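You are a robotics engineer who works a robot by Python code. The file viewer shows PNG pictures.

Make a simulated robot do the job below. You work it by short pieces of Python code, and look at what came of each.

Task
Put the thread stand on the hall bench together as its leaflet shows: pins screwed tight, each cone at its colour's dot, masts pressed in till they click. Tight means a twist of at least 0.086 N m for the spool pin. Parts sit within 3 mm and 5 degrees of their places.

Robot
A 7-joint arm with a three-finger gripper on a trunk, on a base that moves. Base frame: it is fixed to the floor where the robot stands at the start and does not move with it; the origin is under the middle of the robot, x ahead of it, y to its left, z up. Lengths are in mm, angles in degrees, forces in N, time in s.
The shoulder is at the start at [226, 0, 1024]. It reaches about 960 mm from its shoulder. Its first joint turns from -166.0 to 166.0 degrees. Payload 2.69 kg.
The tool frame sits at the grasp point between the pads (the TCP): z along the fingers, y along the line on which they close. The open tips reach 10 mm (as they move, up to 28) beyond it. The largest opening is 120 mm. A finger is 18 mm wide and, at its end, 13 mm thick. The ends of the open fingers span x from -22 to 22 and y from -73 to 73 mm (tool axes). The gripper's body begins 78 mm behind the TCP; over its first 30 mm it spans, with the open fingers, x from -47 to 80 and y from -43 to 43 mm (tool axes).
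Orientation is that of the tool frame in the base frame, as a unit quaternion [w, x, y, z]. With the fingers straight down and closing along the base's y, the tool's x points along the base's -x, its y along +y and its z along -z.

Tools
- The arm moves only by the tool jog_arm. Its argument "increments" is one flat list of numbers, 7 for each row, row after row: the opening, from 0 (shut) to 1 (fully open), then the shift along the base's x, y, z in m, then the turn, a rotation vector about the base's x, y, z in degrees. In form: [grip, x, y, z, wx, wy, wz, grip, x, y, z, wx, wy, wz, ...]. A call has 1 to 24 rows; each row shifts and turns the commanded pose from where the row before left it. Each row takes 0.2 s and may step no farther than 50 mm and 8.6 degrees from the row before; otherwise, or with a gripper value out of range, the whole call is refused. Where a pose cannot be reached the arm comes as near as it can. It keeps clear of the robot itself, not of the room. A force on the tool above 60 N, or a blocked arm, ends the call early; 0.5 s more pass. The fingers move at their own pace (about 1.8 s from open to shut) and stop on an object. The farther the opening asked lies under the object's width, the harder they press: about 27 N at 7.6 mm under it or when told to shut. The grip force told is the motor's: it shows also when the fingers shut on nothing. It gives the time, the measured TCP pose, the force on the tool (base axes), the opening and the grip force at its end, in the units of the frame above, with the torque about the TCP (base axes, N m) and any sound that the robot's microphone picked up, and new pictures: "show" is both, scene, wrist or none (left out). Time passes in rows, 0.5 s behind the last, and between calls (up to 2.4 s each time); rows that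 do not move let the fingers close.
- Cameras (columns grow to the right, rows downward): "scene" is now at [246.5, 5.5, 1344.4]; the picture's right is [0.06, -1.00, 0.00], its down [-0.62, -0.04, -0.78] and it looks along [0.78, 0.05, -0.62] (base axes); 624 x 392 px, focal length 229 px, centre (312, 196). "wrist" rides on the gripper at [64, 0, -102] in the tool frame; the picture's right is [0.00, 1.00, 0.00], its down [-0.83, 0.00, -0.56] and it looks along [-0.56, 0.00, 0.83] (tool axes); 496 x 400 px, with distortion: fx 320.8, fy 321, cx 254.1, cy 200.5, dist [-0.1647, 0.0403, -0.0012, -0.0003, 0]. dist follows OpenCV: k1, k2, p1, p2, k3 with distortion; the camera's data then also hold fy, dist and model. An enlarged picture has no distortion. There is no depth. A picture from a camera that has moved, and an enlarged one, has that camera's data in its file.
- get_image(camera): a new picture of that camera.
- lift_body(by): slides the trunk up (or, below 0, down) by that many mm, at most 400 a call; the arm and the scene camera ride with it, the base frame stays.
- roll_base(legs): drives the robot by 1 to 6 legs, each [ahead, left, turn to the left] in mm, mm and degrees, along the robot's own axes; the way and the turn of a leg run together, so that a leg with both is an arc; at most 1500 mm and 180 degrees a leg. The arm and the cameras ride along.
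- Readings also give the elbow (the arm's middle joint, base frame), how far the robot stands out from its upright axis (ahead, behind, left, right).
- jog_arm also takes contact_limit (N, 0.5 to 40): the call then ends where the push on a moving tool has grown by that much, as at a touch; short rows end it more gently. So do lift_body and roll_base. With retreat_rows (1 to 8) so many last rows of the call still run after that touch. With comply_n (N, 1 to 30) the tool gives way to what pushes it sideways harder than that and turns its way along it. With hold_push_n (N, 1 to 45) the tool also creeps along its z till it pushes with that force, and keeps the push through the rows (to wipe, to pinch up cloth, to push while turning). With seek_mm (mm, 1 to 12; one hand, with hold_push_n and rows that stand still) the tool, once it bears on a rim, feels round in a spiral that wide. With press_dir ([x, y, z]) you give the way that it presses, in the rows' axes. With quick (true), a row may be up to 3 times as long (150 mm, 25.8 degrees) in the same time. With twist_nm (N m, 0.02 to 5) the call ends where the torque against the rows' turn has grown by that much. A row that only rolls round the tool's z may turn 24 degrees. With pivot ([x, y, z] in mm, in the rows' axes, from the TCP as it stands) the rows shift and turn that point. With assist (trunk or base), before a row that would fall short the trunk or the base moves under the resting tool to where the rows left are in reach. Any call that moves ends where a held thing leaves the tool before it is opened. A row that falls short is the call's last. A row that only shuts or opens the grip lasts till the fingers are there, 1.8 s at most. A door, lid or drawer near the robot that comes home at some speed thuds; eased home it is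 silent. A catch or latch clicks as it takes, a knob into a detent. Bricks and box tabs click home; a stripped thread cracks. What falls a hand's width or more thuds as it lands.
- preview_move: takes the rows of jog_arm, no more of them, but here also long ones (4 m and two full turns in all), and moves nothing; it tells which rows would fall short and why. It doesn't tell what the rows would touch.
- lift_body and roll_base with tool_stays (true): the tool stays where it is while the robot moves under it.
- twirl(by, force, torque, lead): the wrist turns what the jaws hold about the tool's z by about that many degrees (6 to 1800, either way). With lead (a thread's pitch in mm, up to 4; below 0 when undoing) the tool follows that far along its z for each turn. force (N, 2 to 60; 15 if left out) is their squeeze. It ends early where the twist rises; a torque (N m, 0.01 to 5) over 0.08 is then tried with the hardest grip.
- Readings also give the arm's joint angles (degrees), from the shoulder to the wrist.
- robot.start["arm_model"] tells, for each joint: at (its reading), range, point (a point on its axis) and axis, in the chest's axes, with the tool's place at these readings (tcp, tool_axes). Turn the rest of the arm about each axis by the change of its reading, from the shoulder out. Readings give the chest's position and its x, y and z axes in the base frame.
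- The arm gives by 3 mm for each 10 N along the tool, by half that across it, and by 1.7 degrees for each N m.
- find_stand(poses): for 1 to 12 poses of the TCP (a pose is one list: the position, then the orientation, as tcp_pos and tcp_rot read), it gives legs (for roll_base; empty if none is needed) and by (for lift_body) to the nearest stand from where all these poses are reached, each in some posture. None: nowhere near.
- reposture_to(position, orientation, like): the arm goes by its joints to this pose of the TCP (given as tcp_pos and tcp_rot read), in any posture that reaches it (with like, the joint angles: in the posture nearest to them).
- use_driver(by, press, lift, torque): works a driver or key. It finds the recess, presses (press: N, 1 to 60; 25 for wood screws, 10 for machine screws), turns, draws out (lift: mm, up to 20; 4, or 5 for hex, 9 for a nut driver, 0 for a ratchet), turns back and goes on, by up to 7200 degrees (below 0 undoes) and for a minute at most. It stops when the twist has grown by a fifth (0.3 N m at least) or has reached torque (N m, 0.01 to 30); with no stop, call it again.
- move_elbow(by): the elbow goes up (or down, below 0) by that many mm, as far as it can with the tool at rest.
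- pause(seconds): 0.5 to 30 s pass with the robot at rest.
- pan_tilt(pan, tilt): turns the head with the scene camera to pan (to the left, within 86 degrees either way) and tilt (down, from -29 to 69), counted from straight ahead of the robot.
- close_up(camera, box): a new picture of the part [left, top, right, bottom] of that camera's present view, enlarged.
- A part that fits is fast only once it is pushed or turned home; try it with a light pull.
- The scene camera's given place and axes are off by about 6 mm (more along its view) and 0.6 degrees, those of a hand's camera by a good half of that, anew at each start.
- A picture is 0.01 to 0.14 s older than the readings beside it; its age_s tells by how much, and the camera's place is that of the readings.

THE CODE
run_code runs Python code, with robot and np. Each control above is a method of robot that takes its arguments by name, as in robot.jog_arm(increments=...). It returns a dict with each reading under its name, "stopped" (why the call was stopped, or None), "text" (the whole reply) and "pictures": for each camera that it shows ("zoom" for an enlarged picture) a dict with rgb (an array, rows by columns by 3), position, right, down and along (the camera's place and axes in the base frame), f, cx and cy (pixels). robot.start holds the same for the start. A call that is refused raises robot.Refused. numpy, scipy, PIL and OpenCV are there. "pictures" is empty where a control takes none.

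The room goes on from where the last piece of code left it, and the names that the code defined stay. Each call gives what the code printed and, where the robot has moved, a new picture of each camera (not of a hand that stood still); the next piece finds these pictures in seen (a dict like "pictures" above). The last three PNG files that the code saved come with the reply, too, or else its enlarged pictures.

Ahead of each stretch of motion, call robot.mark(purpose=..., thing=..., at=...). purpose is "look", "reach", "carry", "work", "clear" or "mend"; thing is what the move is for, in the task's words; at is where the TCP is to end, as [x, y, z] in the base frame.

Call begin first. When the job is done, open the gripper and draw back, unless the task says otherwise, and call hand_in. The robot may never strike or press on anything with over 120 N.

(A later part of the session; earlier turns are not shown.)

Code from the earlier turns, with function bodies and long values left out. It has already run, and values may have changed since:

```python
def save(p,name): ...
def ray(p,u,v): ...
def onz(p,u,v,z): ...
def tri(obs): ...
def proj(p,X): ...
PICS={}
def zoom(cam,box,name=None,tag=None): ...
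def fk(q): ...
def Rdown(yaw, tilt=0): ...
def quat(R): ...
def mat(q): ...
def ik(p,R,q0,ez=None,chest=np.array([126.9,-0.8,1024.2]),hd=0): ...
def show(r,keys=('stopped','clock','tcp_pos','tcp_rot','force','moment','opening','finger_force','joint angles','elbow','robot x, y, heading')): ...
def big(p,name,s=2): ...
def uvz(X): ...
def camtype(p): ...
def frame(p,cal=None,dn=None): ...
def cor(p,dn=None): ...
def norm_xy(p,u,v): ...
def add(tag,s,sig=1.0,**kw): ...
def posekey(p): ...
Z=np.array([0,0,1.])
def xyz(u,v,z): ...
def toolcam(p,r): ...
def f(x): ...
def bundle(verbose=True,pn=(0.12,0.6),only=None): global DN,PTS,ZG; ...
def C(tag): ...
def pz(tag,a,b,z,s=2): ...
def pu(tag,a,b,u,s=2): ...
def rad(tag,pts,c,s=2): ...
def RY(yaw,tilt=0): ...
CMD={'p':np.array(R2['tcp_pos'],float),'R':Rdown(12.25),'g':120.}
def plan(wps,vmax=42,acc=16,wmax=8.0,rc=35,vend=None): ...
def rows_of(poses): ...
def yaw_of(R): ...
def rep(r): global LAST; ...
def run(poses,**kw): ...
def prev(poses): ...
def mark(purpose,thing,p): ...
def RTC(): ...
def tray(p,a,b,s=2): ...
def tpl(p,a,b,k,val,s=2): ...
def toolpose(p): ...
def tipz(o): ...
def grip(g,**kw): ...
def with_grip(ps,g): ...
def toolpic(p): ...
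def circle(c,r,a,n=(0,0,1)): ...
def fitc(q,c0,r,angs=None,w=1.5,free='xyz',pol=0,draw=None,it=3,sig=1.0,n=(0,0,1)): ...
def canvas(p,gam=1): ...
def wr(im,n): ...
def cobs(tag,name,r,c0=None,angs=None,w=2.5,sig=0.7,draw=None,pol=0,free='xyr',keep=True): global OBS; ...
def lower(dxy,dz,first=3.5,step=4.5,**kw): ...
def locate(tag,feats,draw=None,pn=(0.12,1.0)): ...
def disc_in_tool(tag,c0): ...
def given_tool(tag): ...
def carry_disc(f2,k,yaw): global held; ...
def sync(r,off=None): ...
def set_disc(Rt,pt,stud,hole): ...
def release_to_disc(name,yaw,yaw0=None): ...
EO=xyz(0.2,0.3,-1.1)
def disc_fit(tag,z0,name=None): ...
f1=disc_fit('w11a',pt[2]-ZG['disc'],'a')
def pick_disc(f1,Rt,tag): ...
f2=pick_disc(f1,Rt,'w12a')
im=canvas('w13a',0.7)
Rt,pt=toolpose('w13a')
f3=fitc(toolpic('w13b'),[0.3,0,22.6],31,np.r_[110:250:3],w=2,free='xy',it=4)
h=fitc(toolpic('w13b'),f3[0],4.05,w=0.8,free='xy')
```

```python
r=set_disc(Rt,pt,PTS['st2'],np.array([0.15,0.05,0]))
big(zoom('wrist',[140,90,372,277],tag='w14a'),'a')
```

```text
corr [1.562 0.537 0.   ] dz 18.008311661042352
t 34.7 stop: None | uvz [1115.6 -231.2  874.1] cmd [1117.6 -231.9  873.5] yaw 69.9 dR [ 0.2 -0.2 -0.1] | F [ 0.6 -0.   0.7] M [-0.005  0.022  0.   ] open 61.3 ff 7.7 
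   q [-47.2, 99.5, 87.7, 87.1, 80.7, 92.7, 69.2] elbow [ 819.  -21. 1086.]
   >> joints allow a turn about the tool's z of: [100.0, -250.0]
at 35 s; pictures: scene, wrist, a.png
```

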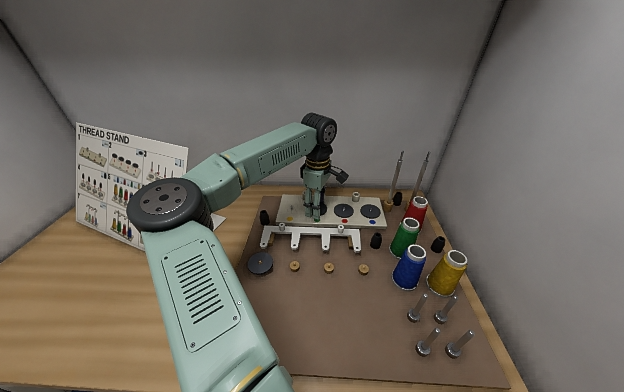

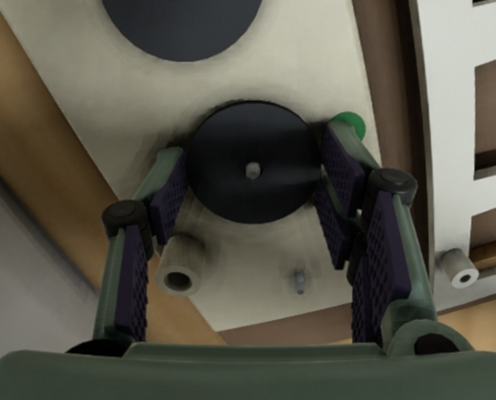

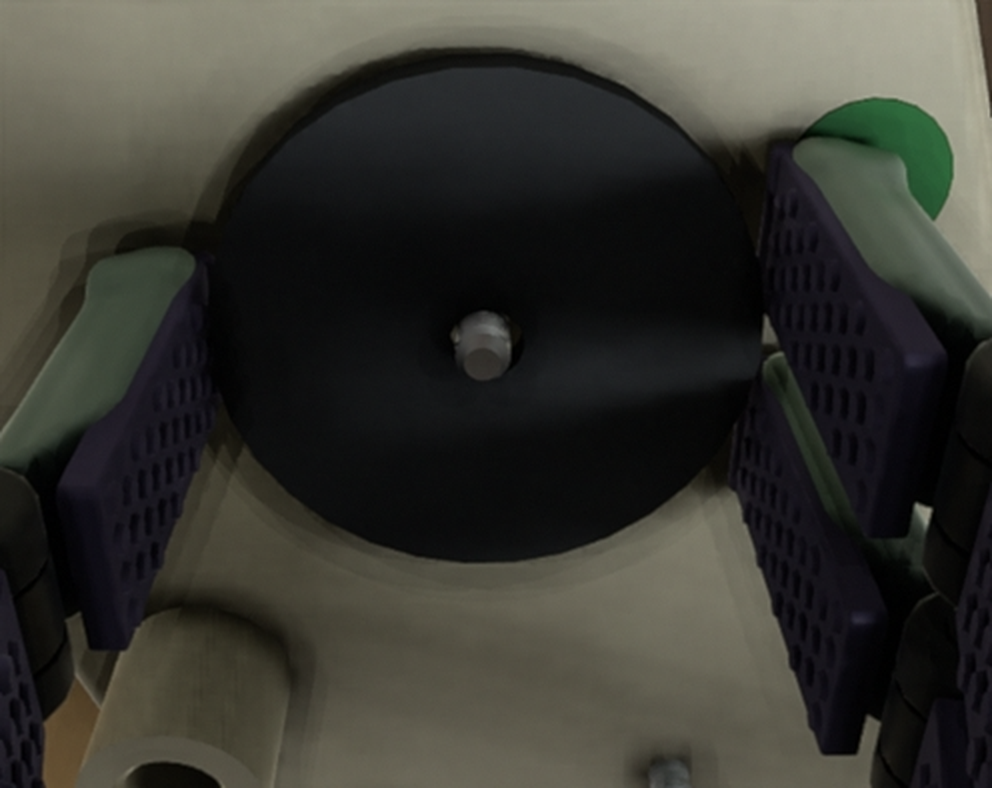

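```python
EO=xyz(-0.7,0.3,-0.8)
r=release_to_disc('d1',60)
zoom('wrist',[130,60,378,260],tag='w15a')
Rt,pt=toolpose('w15a');print(uvz(pt-CMD['p']),pt[2]-ZG['disc']);f1=disc_fit('w15a',pt[2]-ZG['disc'],'a')
assert f1[2]<0.12 and np.abs(f1[0][:2]).max()<4
f2=pick_disc(f1,Rt,'w16a')
STUD=[PTS[n].copy() for n in ['st1','st2','st3','st4']]
r=carry_disc(f2,0,80)
big(zoom('wrist',[40,20,496,350],tag='w17a'),'b');big(zoom('wrist',[140,90,372,277],tag='w17b'),'c')
```

```text
t 35.3 stop: None | uvz [1115.4 -231.4  872.7] cmd [1117.6 -231.9  873.5] yaw 69.9 dR [ 0.1 -0.1 -0.1] | F [ 0.2 -0.5  0.1] M [-0.003  0.031  0.04 ] open 67.5 ff 0.0 
   q [-47.2, 99.5, 87.8, 87.2, 80.7, 92.6, 69.2] elbow [ 819.  -21. 1086.]
   >> mean force: [0.12, -0.01, 1.0] | joints allow a turn about the tool's z of: [100.0, -250.0]
t 38.0 stop: None | uvz [915.  -98.5 889.3] cmd [915.8 -98.  888. ] yaw 59.8 dR [-0.2  0.3 -0.2] | F [-0.2  0.5 -0.8] M [-0.052  0.043 -0.02 ] open 71.7 ff 0.1 
   q [-86.2, 96.6, 77.6, 122.6, 77.5, 96.8, 81.7] elbow [ 613.   97. 1073.]
   >> joints allow a turn about the tool's z of: [90.0, -150.0]
[0.056 1.568 0.462] 44.27586007936429
  disc (array([-0.761,  0.1  , 43.573]), 31, 0.06032032180325686, 87)
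t 39.4 stop: None | uvz [914.8 -97.4 866.6] cmd [916.3 -97.4 867.1] yaw 59.8 dR [-0.1  0.2 -0.2] | F [-0.4  0.2 -1.3] M [-0.015  0.024  0.01 ] open 61.1 ff 8.0 
   q [-86.4, 95.2, 80.1, 123.4, 80.0, 95.4, 81.7] elbow [ 609.   98. 1062.]
   >> joints allow a turn about the tool's z of: [90.0, -190.0]
  disc (array([ 0.195,  0.259, 22.43 ]), 31, 0.0693807966060973, 83)
t 42.0 stop: None | uvz [1116.8 -151.7  890.1] cmd [1117.7 -151.2  891.4] yaw 79.8 dR [-0.2 -0.  -0.2] | F [-0.3  0.2  0.1] M [-0.01   0.002 -0.07 ] open 61.1 ff 8.1 
   q [-53.7, 100.1, 86.3, 83.8, 80.1, 94.7, 68.9] elbow [ 796.    7. 1091.]
   >> joints allow a turn about the tool's z of: [100.0, -250.0]
at 42 s; pictures: scene, wrist, a.png, b.png, c.png
```

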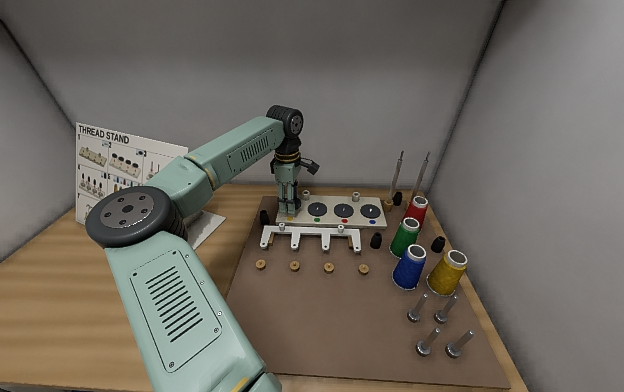

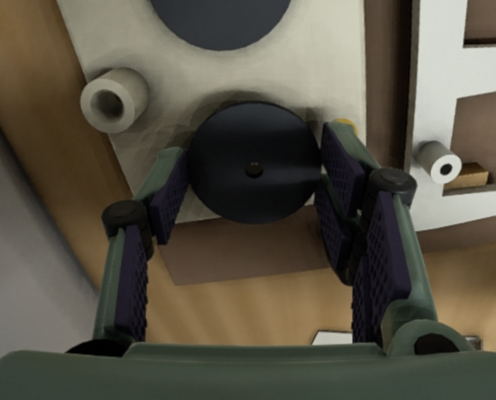

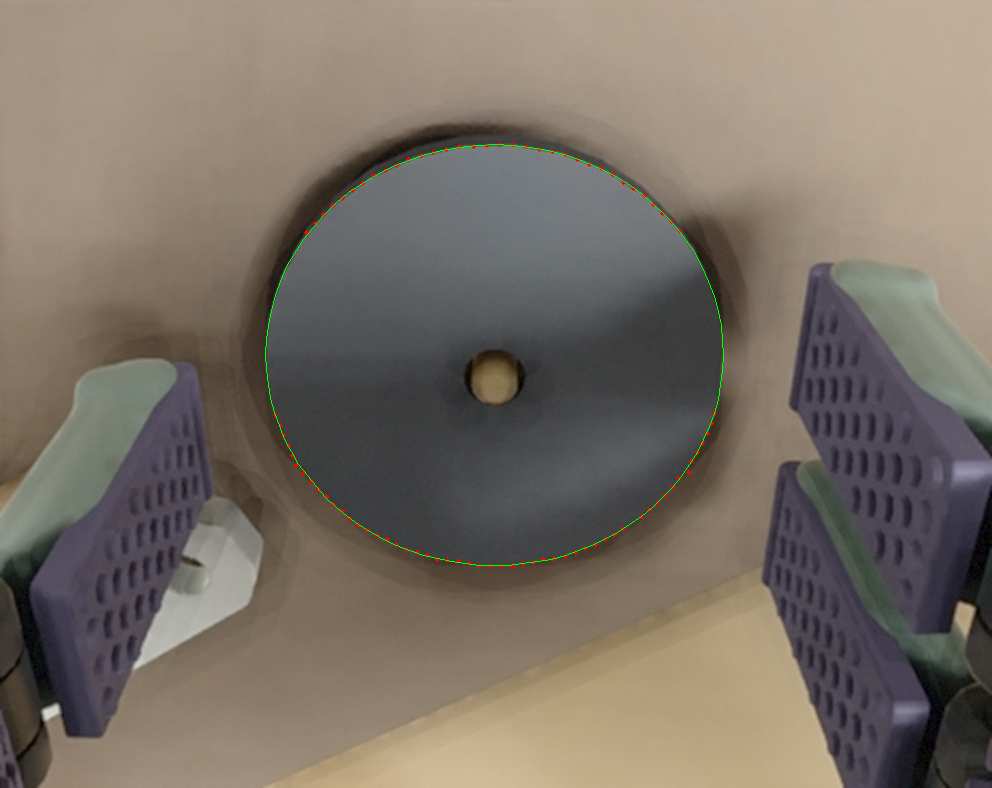

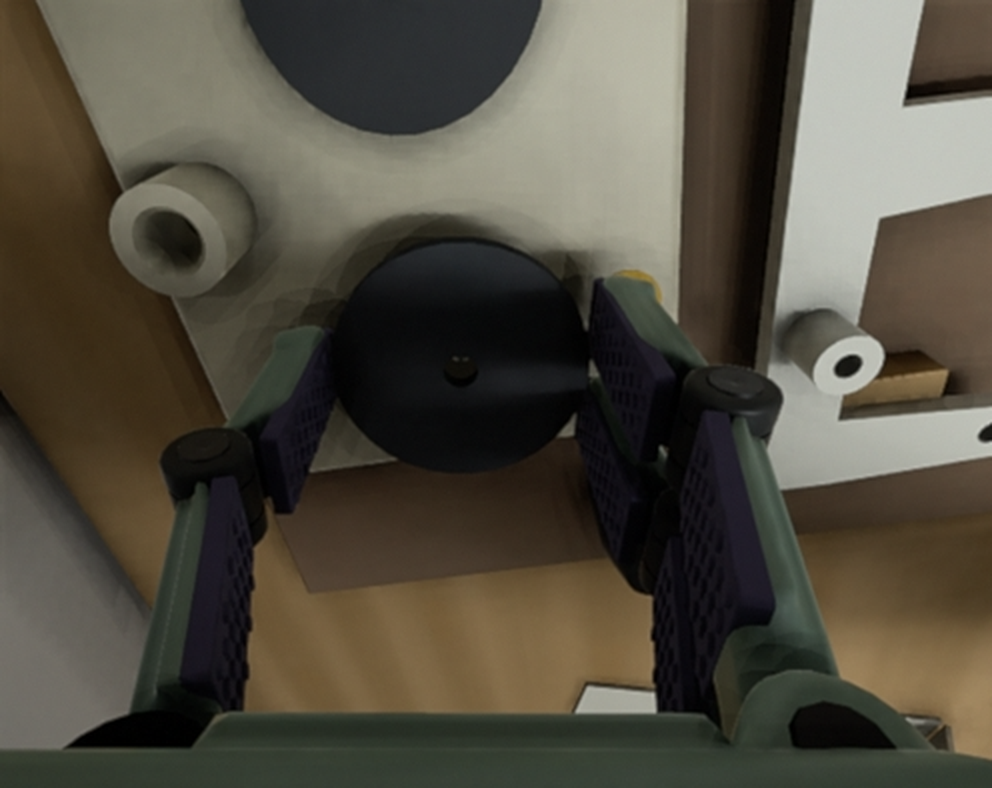

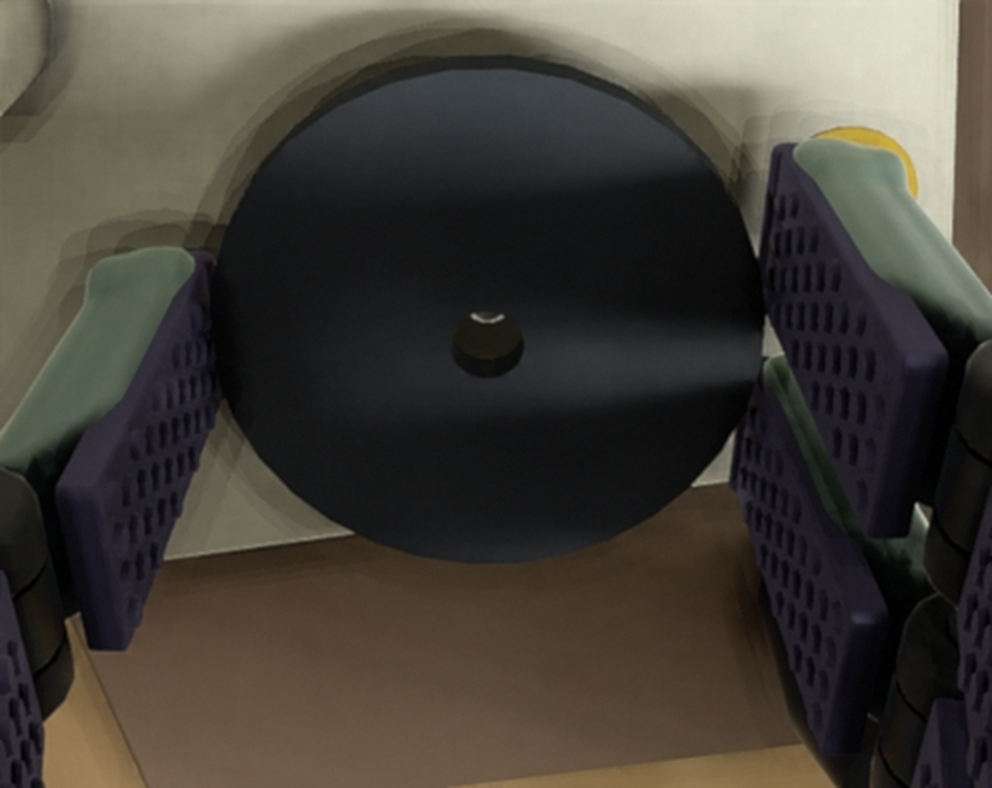

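```python
cobs('w17a','sockL',7.1);cobs('w17a','bossL',3.0,w=2.0);cobs('w17b','dotY',9.2,angs=np.arange(225,335,4),free='xy',w=1.2,sig=1.5)
bundle(only=['st1','sockL'])
Rt,pt=toolpose('w17a');print(DN[posekey(PICS['w17a'])],uvz(pt),uvz(pt-CMD['p']))
h=fitc(toolpic('w17b'),[0.2,0.25,22.6],4.05,w=0.8,free='xy');print(h)
e=Rt.T@(PTS['st1']-pt);print('stud in tool',e)
assert np.abs(e[:2]).max()<2
r=set_disc(Rt,pt,PTS['st1'],h[0]*[1,1,0])
big(zoom('wrist',[140,90,372,277],tag='w18a'),'a')
```

```text
w17a sockL [1173.42 -191.84  867.52] r 6.99 err 0.10 n 58
   w17a bossL [1023.88 -135.3   866.66] r 2.84 err 0.13 n 72
   w17b dotY [1072.02 -150.51  843.75] r 9.20 err 0.06 n 27
cal {'scene': array([-0.022, -0.131, -0.029, -6.216,  9.894, 17.883]), 'wrist': array([ 0.003,  0.14 , -0.08 , -0.781, -1.819, -6.589])} sd [0.088 0.104 0.091 1.218 1.349 1.215 0.091 0.089 0.097 0.501 0.817 1.119]
groups {'bar': 849.6, 'bench': 817.4, 'boss': 866.8, 'cone': 936.2, 'disc': 844.3, 'hold': 869.9, 'pc': 841.8, 'peg': 848.2, 'pin': 917.6, 'plate': 843.9, 'sh1': 28.7, 'sh2': 186.7, 'sh3': 363.0, 'sock': 867.7, 'stud': 857.3} rms 0.3641154578848306
sockL    uvz [1173.  -192.   867.7] sd [0.7 0.7 1.4]
st1      uvz [1116.8 -151.1  857.3] sd [0.7 0.7 1.4]
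[ 0.012 -0.011  0.003  0.006 -0.21   0.374] [1117.106 -150.534  890.72 ] [-0.638  0.706 -0.678]
(array([-0.059,  0.287, 22.6  ]), 4.05, 0.06492996600323186, 71)
stud in tool [ 0.528  0.248 33.398]
corr [-0.062 -0.586  0.   ] dz 18.003380805719825
t 43.5 stop: None | uvz [1117.5 -149.9  872.9] cmd [1117.7 -151.8  873.4] yaw 79.8 dR [-0.2 -0.  -0.2] | F [-0.3 -0.2 -0.1] M [ 0.    0.   -0.01] open 61.1 ff 8.6 
   q [-53.9, 98.9, 87.4, 84.4, 81.2, 93.4, 68.6] elbow [ 790.    7. 1083.]
   >> joints allow a turn about the tool's z of: [100.0, -250.0]
at 44 s; pictures: scene, wrist, a.png
```

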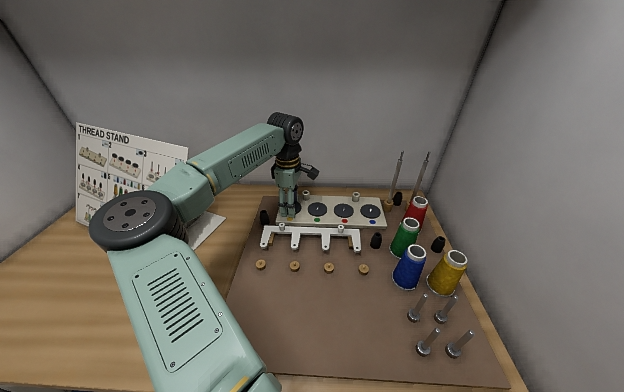

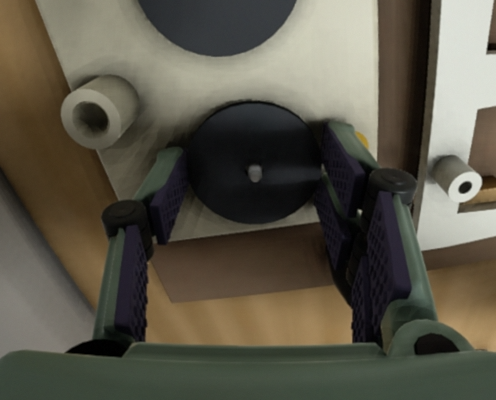

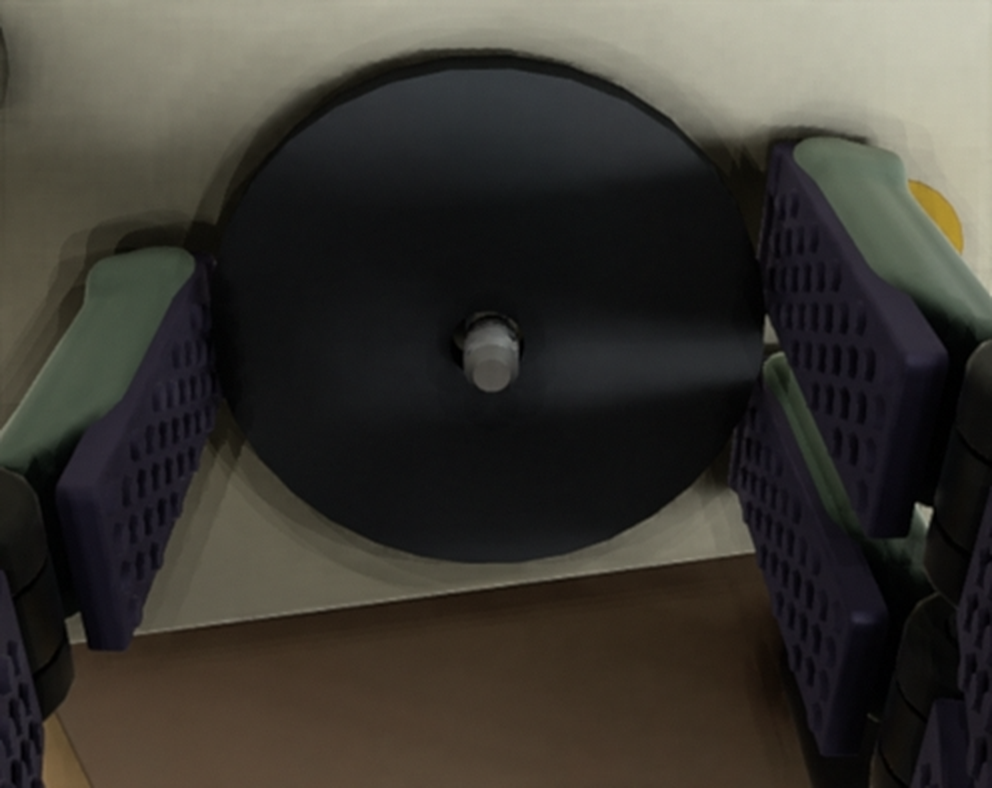

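```python
mark('clear','disc',CMD['p']+Z*40)
run(grip(68))
c=uvz(CMD['p']);d=uvz(PTS['pinBLc']-EO);print(d,uvz(PTS['pBL']))
ps=plan([(xyz(c[0],c[1],925),None,None),(xyz(930,-330,985),RY(88),40),(xyz(d[0],d[1],985),RY(90),34),(xyz(d[0],d[1],882),None,None)],rc=[25,50,30])
prev(ps)
mark('reach','spool pin',ps[-1][0])
r=run(ps)
big(zoom('wrist',[150,70,358,238],tag='w19a'),'a');big(zoom('scene',[370,215,490,365],tag='s19a'),'b')
```

```text
t 44.1 stop: None | uvz [1117.1 -151.9  871.9] cmd [1117.7 -151.8  873.4] yaw 79.8 dR [-0.1 -0.1 -0.2] | F [-0.5  0.3  1.2] M [ 0.037 -0.019  0.02 ] open 67.7 ff 0.1 
   q [-53.9, 98.8, 87.5, 84.5, 81.3, 93.3, 68.6] elbow [ 790.    7. 1083.]
   >> mean force: [0.16, 0.27, 0.66] | joints allow a turn about the tool's z of: [100.0, -250.0]
[ 809.737 -442.961  842.565] [ 808.916 -442.328  917.587]
preview: 17 rows; every row is in reach
t 47.9 stop: None | uvz [ 808.  -442.5  879.7] cmd [ 809.7 -443.   882. ] yaw 89.9 dR [-0.1 -0.2 -0.1] | F [-0.3 -0.2 -0.7] M [ 0.017 -0.014 -0.02 ] open 34.5 ff 0.2 
   q [-35.9, 105.5, 78.3, 137.0, 71.1, 86.3, -12.5] elbow [ 854.  -84. 1123.]
   >> joints allow a turn about the tool's z of: [190.0, -160.0]
at 48 s; pictures: scene, wrist, a.png, b.png
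```

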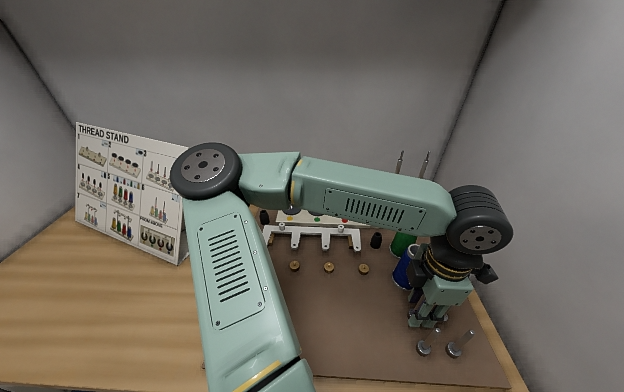

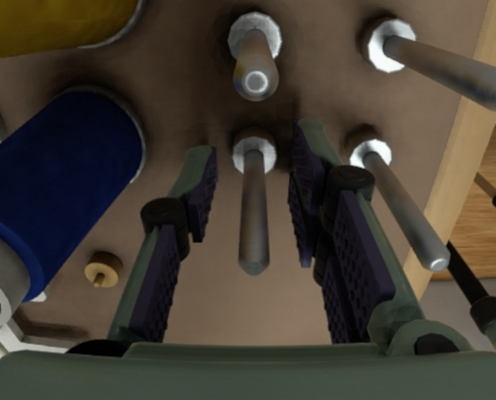

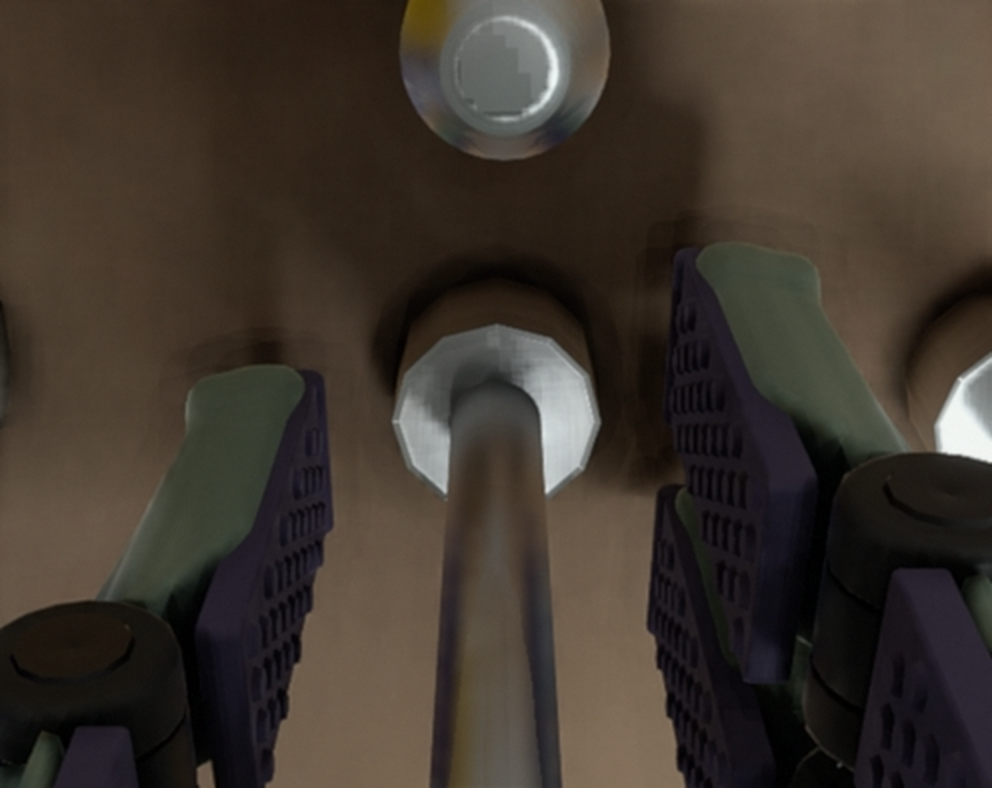

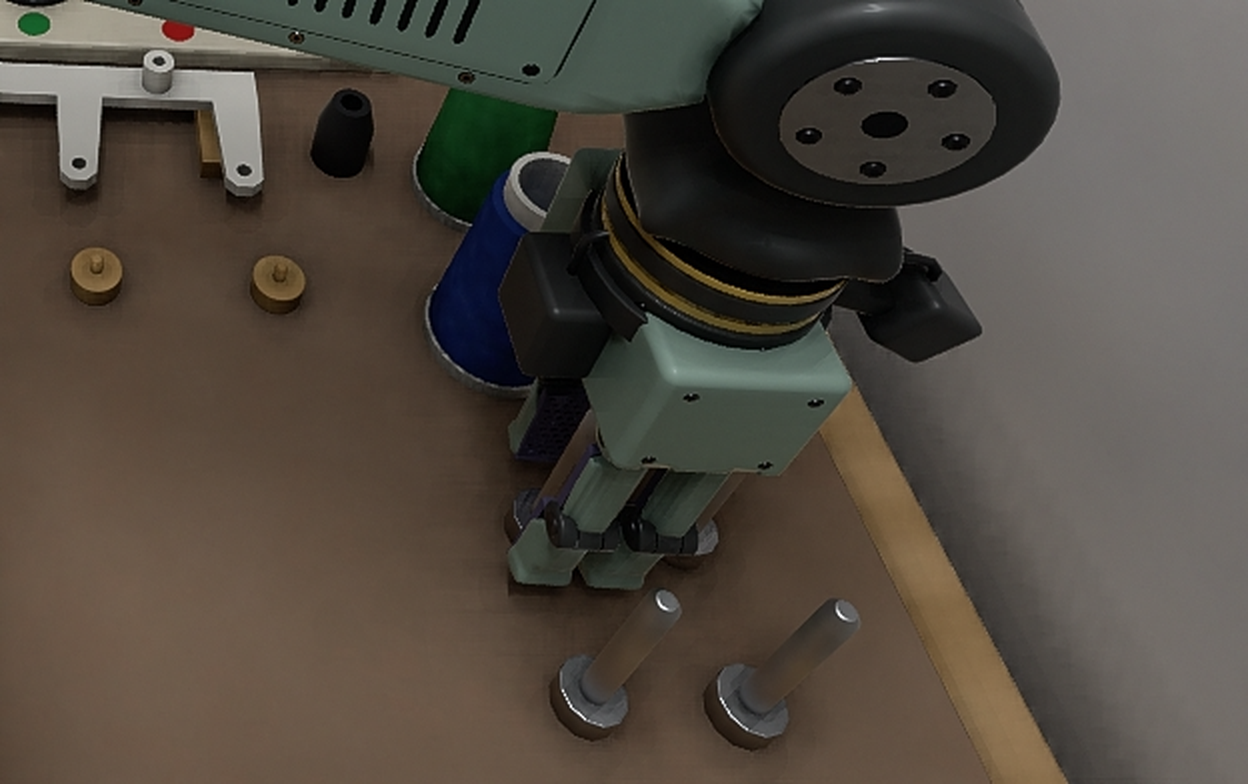

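```python
Rt,pt=toolpose('w19a');zc=pt[2]-ZG['pc'];print(uvz(pt-CMD['p']),zc)
e=tpl('w19a',497,421,2,zc);print(e,tpl('w19a',393,421,2,zc),tpl('w19a',601,421,2,zc),tpl('w19a',497,324,2,zc))
im=canvas('w19a');f=fitc(toolpic('w19a'),e,11,np.r_[-125:125:4],w=1,free='xyr',draw=im);print(f)
d=Rt@np.array([f[0][0],f[0][1]-0.5,0]);d[2]=0
goal=CMD['p']+d-Z*(zc-17.3);print(uvz(goal))
mark('reach','spool pin',goal+EO)
r=run(with_grip(plan([(goal+Z*10,None,32),(goal,None,30)],acc=12),14))
big(zoom('wrist',[150,110,358,278],tag='w20a'),'a');big(zoom('wrist',[130,140,378,345],tag='w20b'),'b')
```

```text
[-0.043  0.309 -2.243] 37.99317178068293
[-0.892  0.37  37.993] [ -0.914 -11.08   37.993] [-0.871 11.822 37.993] [10.426  0.337 37.993]
(array([-1.026,  0.346, 37.993]), np.float64(11.243125666040253), 0.11064797574650775, 61)
[ 809.889 -441.935  861.307]
t 50.0 stop: None | uvz [ 808.5 -441.5  861.6] cmd [ 809.9 -441.9  861.3] yaw 89.9 dR [-0.1 -0.2 -0.1] | F [-0.1  0.3 -0.2] M [-0.01   0.002  0.   ] open 22.5 ff 26.5 
   q [-36.0, 104.5, 81.3, 138.0, 74.1, 84.8, -12.8] elbow [ 857.  -84. 1117.]
   >> joints allow a turn about the tool's z of: [190.0, -160.0]
at 50 s; pictures: scene, wrist, a.png, b.png
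```

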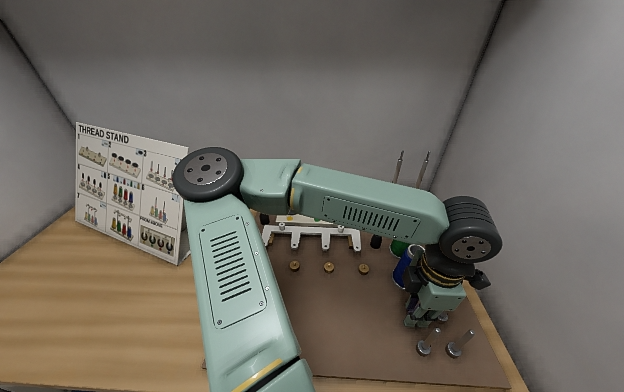

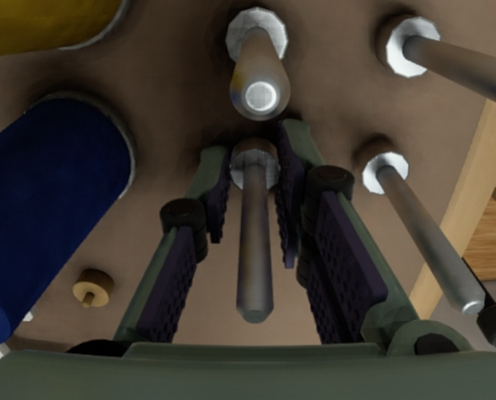

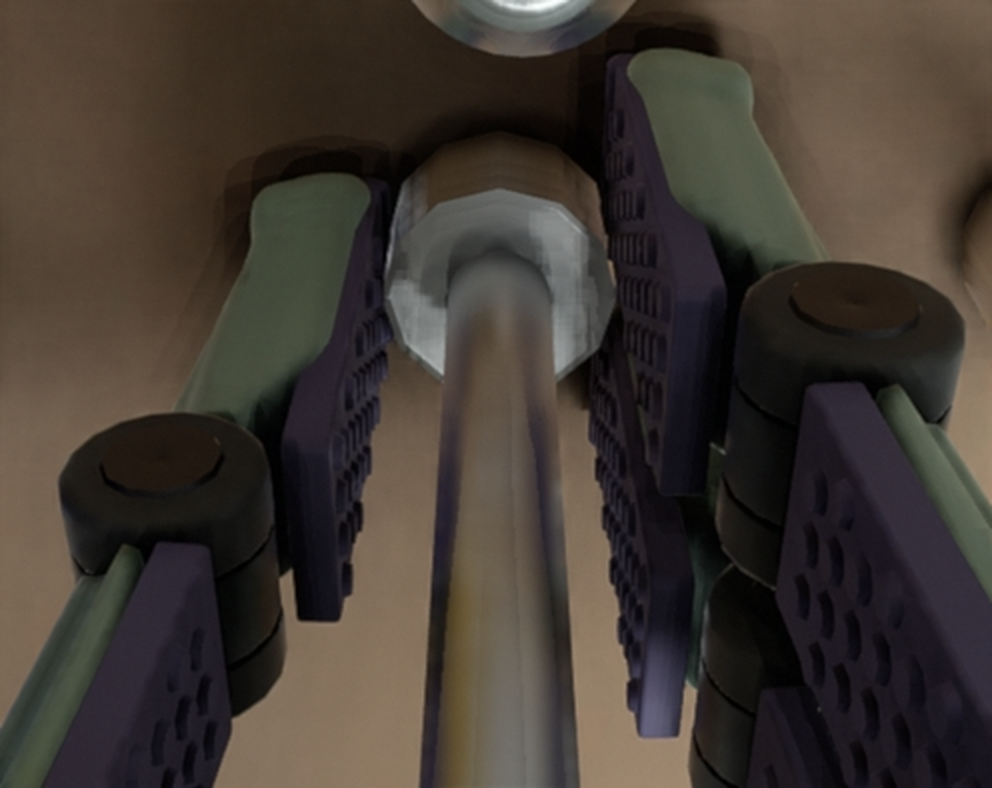

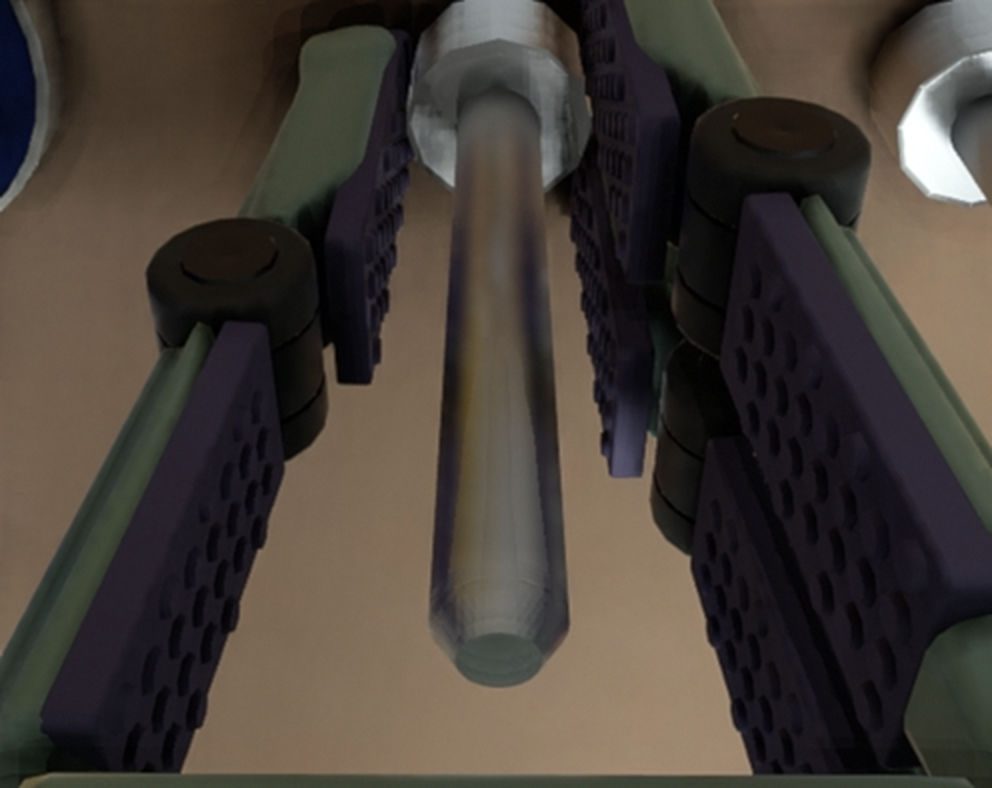

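```python
Rt,pt=toolpose('w20a');zc=pt[2]-ZG['pc'];print(uvz(pt-CMD['p']),zc)
for z_ in (zc,17.3,18,19): print(z_,tpl('w20a',500,293,2,z_),tpl('w20a',614,293,2,z_)[1]-tpl('w20a',386,293,2,z_)[1],tpl('w20a',500,189,2,z_),'top',tpl('w20b',499,660,2,z_-75.8))
def pin_fit(tag,z0,name=None):
    im=canvas(tag,0.7);q=toolpic(tag)
    f=fitc(q,[0,0.5,z0],11.24,np.r_[-60:60:4,100:145:4,215:260:4],w=1.8,free='xy',it=4,draw=im);print('  collar',f)
    if name: wr(im,name)
    return f
f=pin_fit('w20a',18.3,'a')
```

```text
[-0.774  1.492  0.501] 20.043854274868636
20.043854274868636 [ 0.879  0.626 20.044] 22.383070592062936 [11.96   0.581 20.044] top [ -0.186   0.348 -55.756]
17.3 [ 2.372  0.61  17.3  ] 21.89812101215343 [13.213  0.566 17.3  ] top [  3.591   0.324 -58.5  ]
18 [ 1.991  0.614 18.   ] 22.021839209962206 [12.893  0.57  18.   ] top [  2.627   0.33  -57.8  ]
19 [ 1.447  0.62  19.   ] 22.198579492546173 [12.437  0.575 19.   ] top [  1.251   0.339 -56.8  ]
  collar (array([ 1.353,  0.561, 18.3  ]), 11.24, 0.09356295037026907, 40)
at 50 s; pictures: a.png
```

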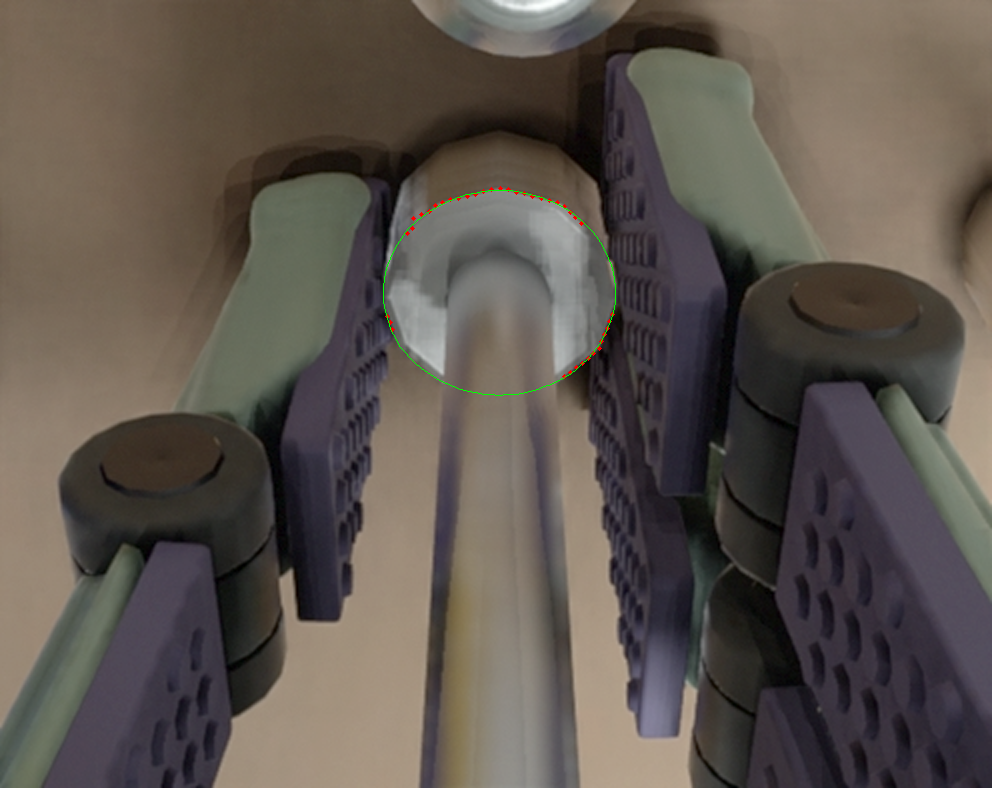

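```python
def carry_pin(held,k,yaw,via=None,zt=982):
    Rg=RY(yaw);tgt=PTS['st%d'%(k+1)]+Z*4-Rg@held;g=tgt-EO;gu=uvz(g);c=uvz(CMD['p'])
    mark('carry','spool pin',tgt)
    w=[(xyz(c[0],c[1],zt),None,None)]+(via or [])+[(xyz(gu[0],gu[1],zt-(25 if via is None else 0)),Rg,None),(g,None,None)]
    return run(plan(w,rc=[28]*len(w),acc=14))
heldP=np.array([0.9,0.55,33.4])
r=carry_pin(heldP,0,90)
big(zoom('wrist',[40,20,496,350],tag='w21a'),'a');big(zoom('wrist',[150,110,358,278],tag='w21b'),'b');big(zoom('scene',[250,175,354,240],tag='s21a'),'c')
```

```text
t 54.0 stop: None | uvz [1117.7 -149.3  895.1] cmd [1118.  -150.5  895.5] yaw 89.9 dR [-0.1 -0.1 -0.1] | F [-0.6  0.6  0. ] M [-0.017  0.014 -0.01 ] open 22.5 ff 26.2 
   q [-53.7, 98.7, 84.2, 83.7, 81.9, 96.5, 58.6] elbow [ 792.    6. 1085.]
   >> joints allow a turn about the tool's z of: [110.0, -240.0]
at 54 s; pictures: scene, wrist, a.png, b.png, c.png
```

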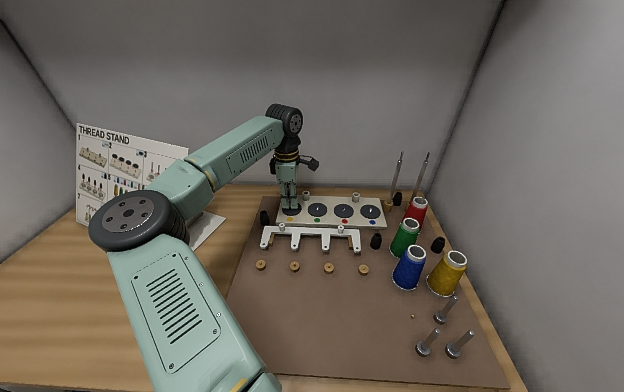

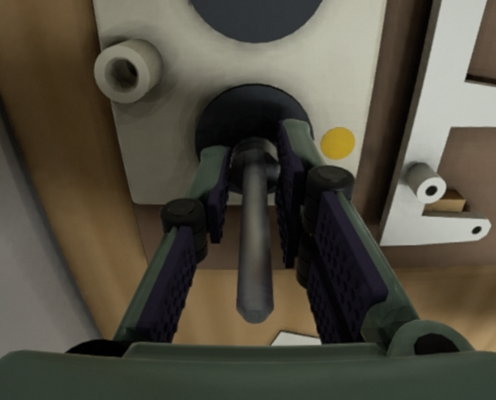

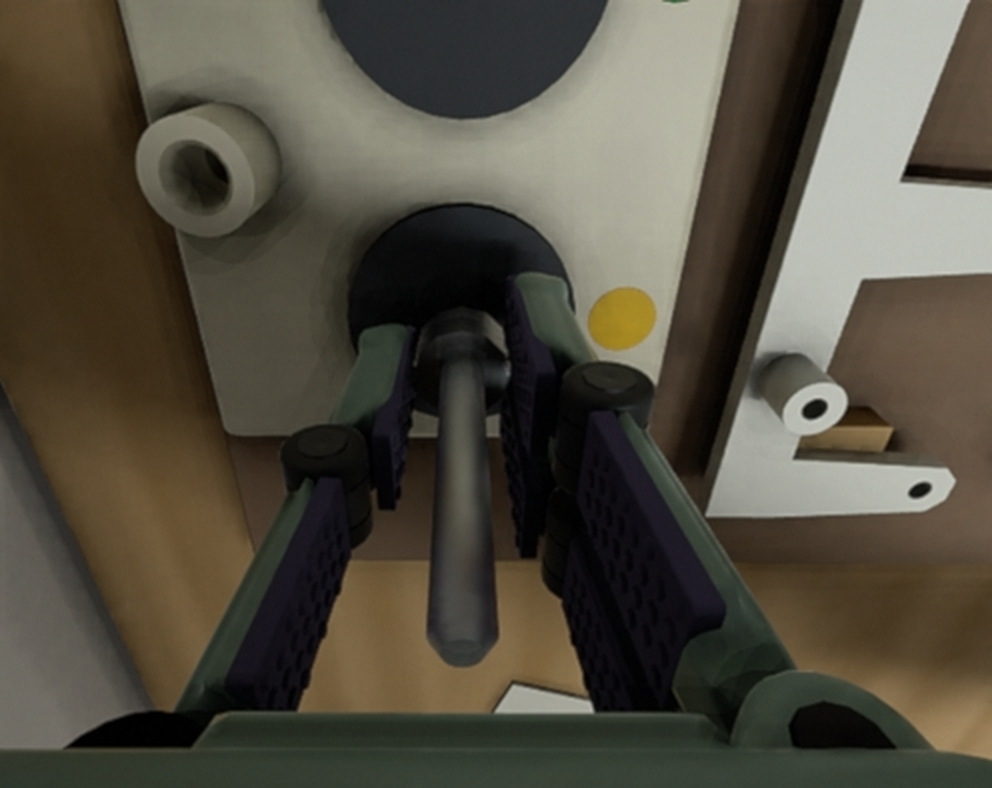

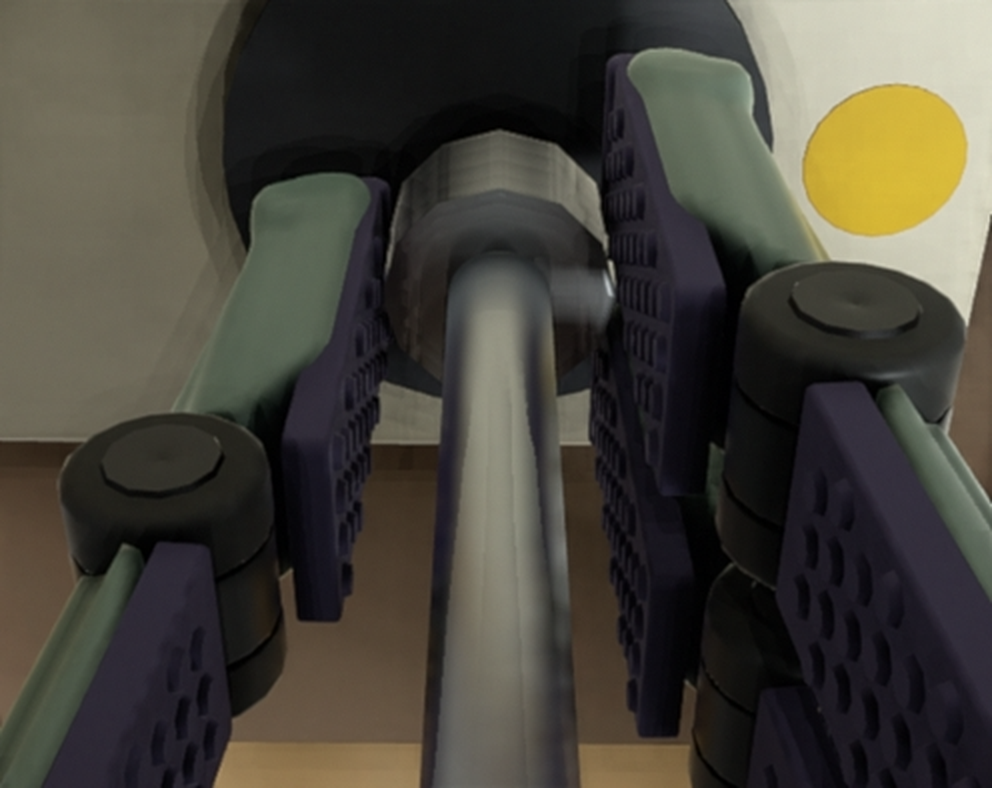

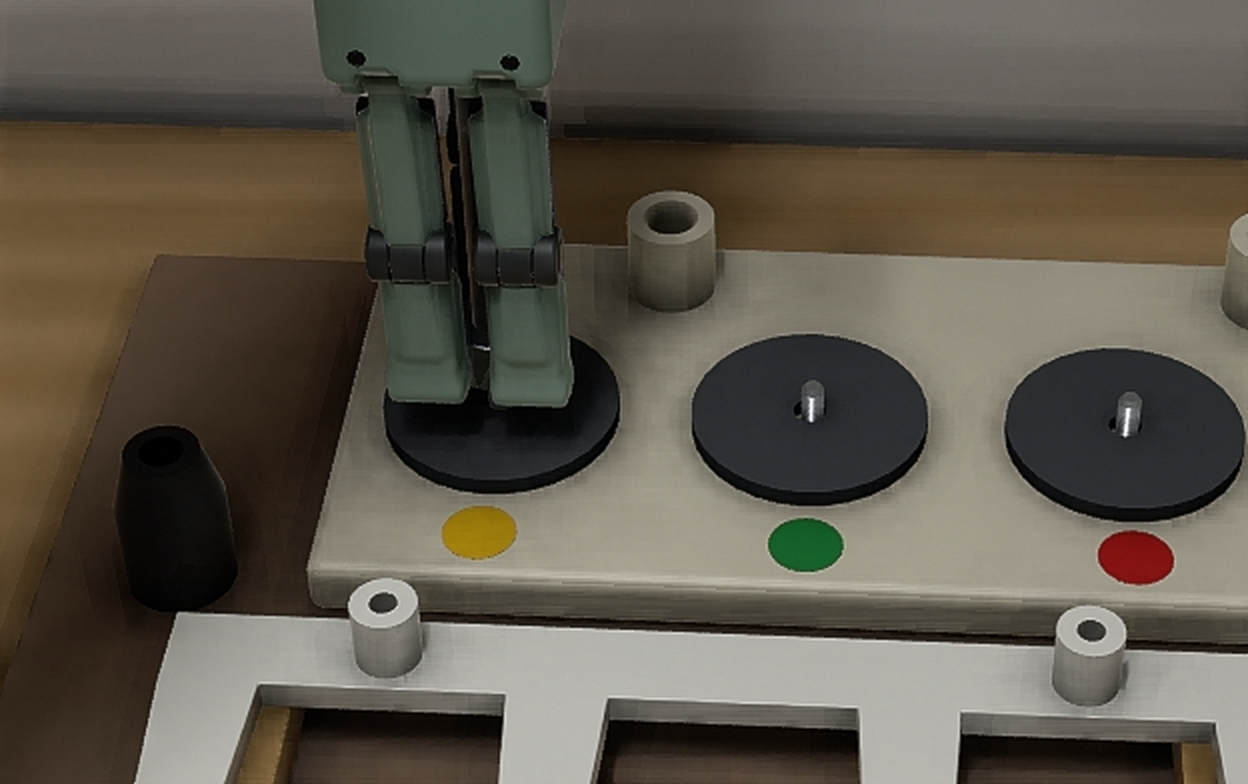

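```python
cobs('w21a','sockL',7.1);cobs('w21a','bossL',3.0,w=2.0);cobs('w21b','dotY',9.2);cobs('w21a','eye1',3.0,w=2.0);add('w21a',2,1,barcL=(706,517));add('s21a',2,1,hD=(159,451),st2=(813,386),st3=(1131,397),sockL=(671,217),barcL=(176,613))
for n in ['dotY','dotG','dotR']: cobs('s21a',n,9.2)
bundle(only=['st1','st2','st3','st4','dotY','sockL','hD'])
Rt,pt=toolpose('w21a');print(DN[posekey(PICS['w21a'])],uvz(pt),uvz(pt-CMD['p']))
e=Rt.T@(PTS['st1']-pt);print('stud in tool',e,'pin',heldP)
```

```text
w21a sockL [1172.38 -192.49  867.68] r 7.02 err 0.09 n 64
   w21a bossL [1024.24 -136.27  866.83] r 2.71 err 0.12 n 72
   w21b dotY [1071.85 -151.05  843.9 ] r 9.38 err 0.03 n 72
   w21a eye1 [968.46 -95.1  849.59] r 2.81 err 0.15 n 65
   s21a dotY [1072.2  -150.91  843.9 ] r 9.16 err 0.12 n 69
   s21a dotG [1072.08 -232.86  843.92] r 9.29 err 0.08 n 72
   s21a dotR [1071.9  -314.91  843.92] r 9.21 err 0.08 n 72
cal {'scene': array([-0.025, -0.128, -0.033, -6.182,  9.906, 18.002]), 'wrist': array([ 0.007,  0.136, -0.09 , -0.822, -1.827, -6.595])} sd [0.086 0.103 0.087 1.2   1.338 1.193 0.089 0.087 0.094 0.49  0.812 1.115]
groups {'bar': 849.6, 'bench': 817.3, 'boss': 866.8, 'cone': 936.2, 'disc': 844.3, 'hold': 869.9, 'pc': 841.8, 'peg': 848.2, 'pin': 917.6, 'plate': 843.9, 'sh1': 28.7, 'sh2': 186.7, 'sh3': 362.9, 'sock': 867.7, 'stud': 857.4} rms 0.3593569362501368
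dotY     uvz [1072.1 -150.8  843.9] sd [0.5 0.6 1.4]
hD       uvz [1070.   -73.9  869.9] sd [1.  0.9 1.4]
sockL    uvz [1172.9 -192.2  867.7] sd [0.7 0.7 1.4]
st1      uvz [1116.7 -151.2  857.4] sd [0.7 0.7 1.4]
st2      uvz [1116.5 -232.9  857.4] sd [0.7 0.6 1.4]
st3      uvz [1116.3 -314.9  857.4] sd [0.6 0.6 1.4]
st4      uvz [1116.2 -396.8  857.4] sd [0.8 0.7 1.4]
[-0.015 -0.015 -0.021 -0.229  0.244 -0.049] [1117.177 -149.389  895.192] [-0.83   1.086 -0.332]
stud in tool [ 1.779  0.654 37.821] pin [ 0.9   0.55 33.4 ]
at 54 s; pictures: none, as the robot has not moved
```

```python
def seat_pin(Rt,pt,stud,held,depth=7,lim=4):
    e=Rt.T@(stud-pt)-held;dxy=Rt@np.array([e[0],e[1],0]);dxy[2]=0;dz=e[2]+depth
    print('corr',uvz(dxy),'gap',e[2])
    mark('carry','spool pin',pt+dxy-Z*dz)
    return run(lower(dxy,dz,first=2.5,step=1.5),contact_limit=lim)
r=seat_pin(Rt,pt,PTS['st1'],heldP)
zoom('wrist',[40,20,496,350],tag='w22a');big(zoom('wrist',[150,110,358,278],tag='w22b'),'b')
Rt,pt=locate('w22a',[('sockL',7.1,None),('dotY',9.3,None),('bossL',2.8,None)])
print('stud in tool',Rt.T@(PTS['st1']-pt))
```

```text
corr [-0.101 -0.88   0.   ] gap 4.421004971418249
t 55.6 stop: stopped in row 6: the force on the tool changed by as much as was asked; the commanded pose now lies on the row's line, as far along as the tool got | uvz [1114.8 -151.3  891.2] cmd [1117.9 -151.4  884.1] yaw 89.9 dR [-0.1 -0.1 -0.1] | F [-0.4  0.3  0.3] M [ 0.043  0.011 -0.01 ] open 22.5 ff 26.3 
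   q [-53.7, 98.4, 84.4, 84.2, 82.1, 96.1, 58.2] elbow [ 795.    7. 1080.]
   >> joints allow a turn about the tool's z of: [110.0, -240.0] | stopped in row 6: the force on the tool changed by as much as was asked; the commanded pose now lies on the row's line, as far along as the tool got
  locate dn [-0.04 -0.    0.02  0.07 -0.21  0.55] res [ 0.04 -0.03 -0.1   0.06  0.06 -0.03] r [(7.0, 0.07), (9.21, 0.09), (2.72, 0.14)]
  tool [1116.59 -151.21  890.92] -cmd [ 0.77 -0.25 -1.08] yaw 90.27 [-0.05 -0.1   0.27]
stud in tool [-0.05  -0.009 33.554]
at 56 s; pictures: scene, wrist, b.png
```

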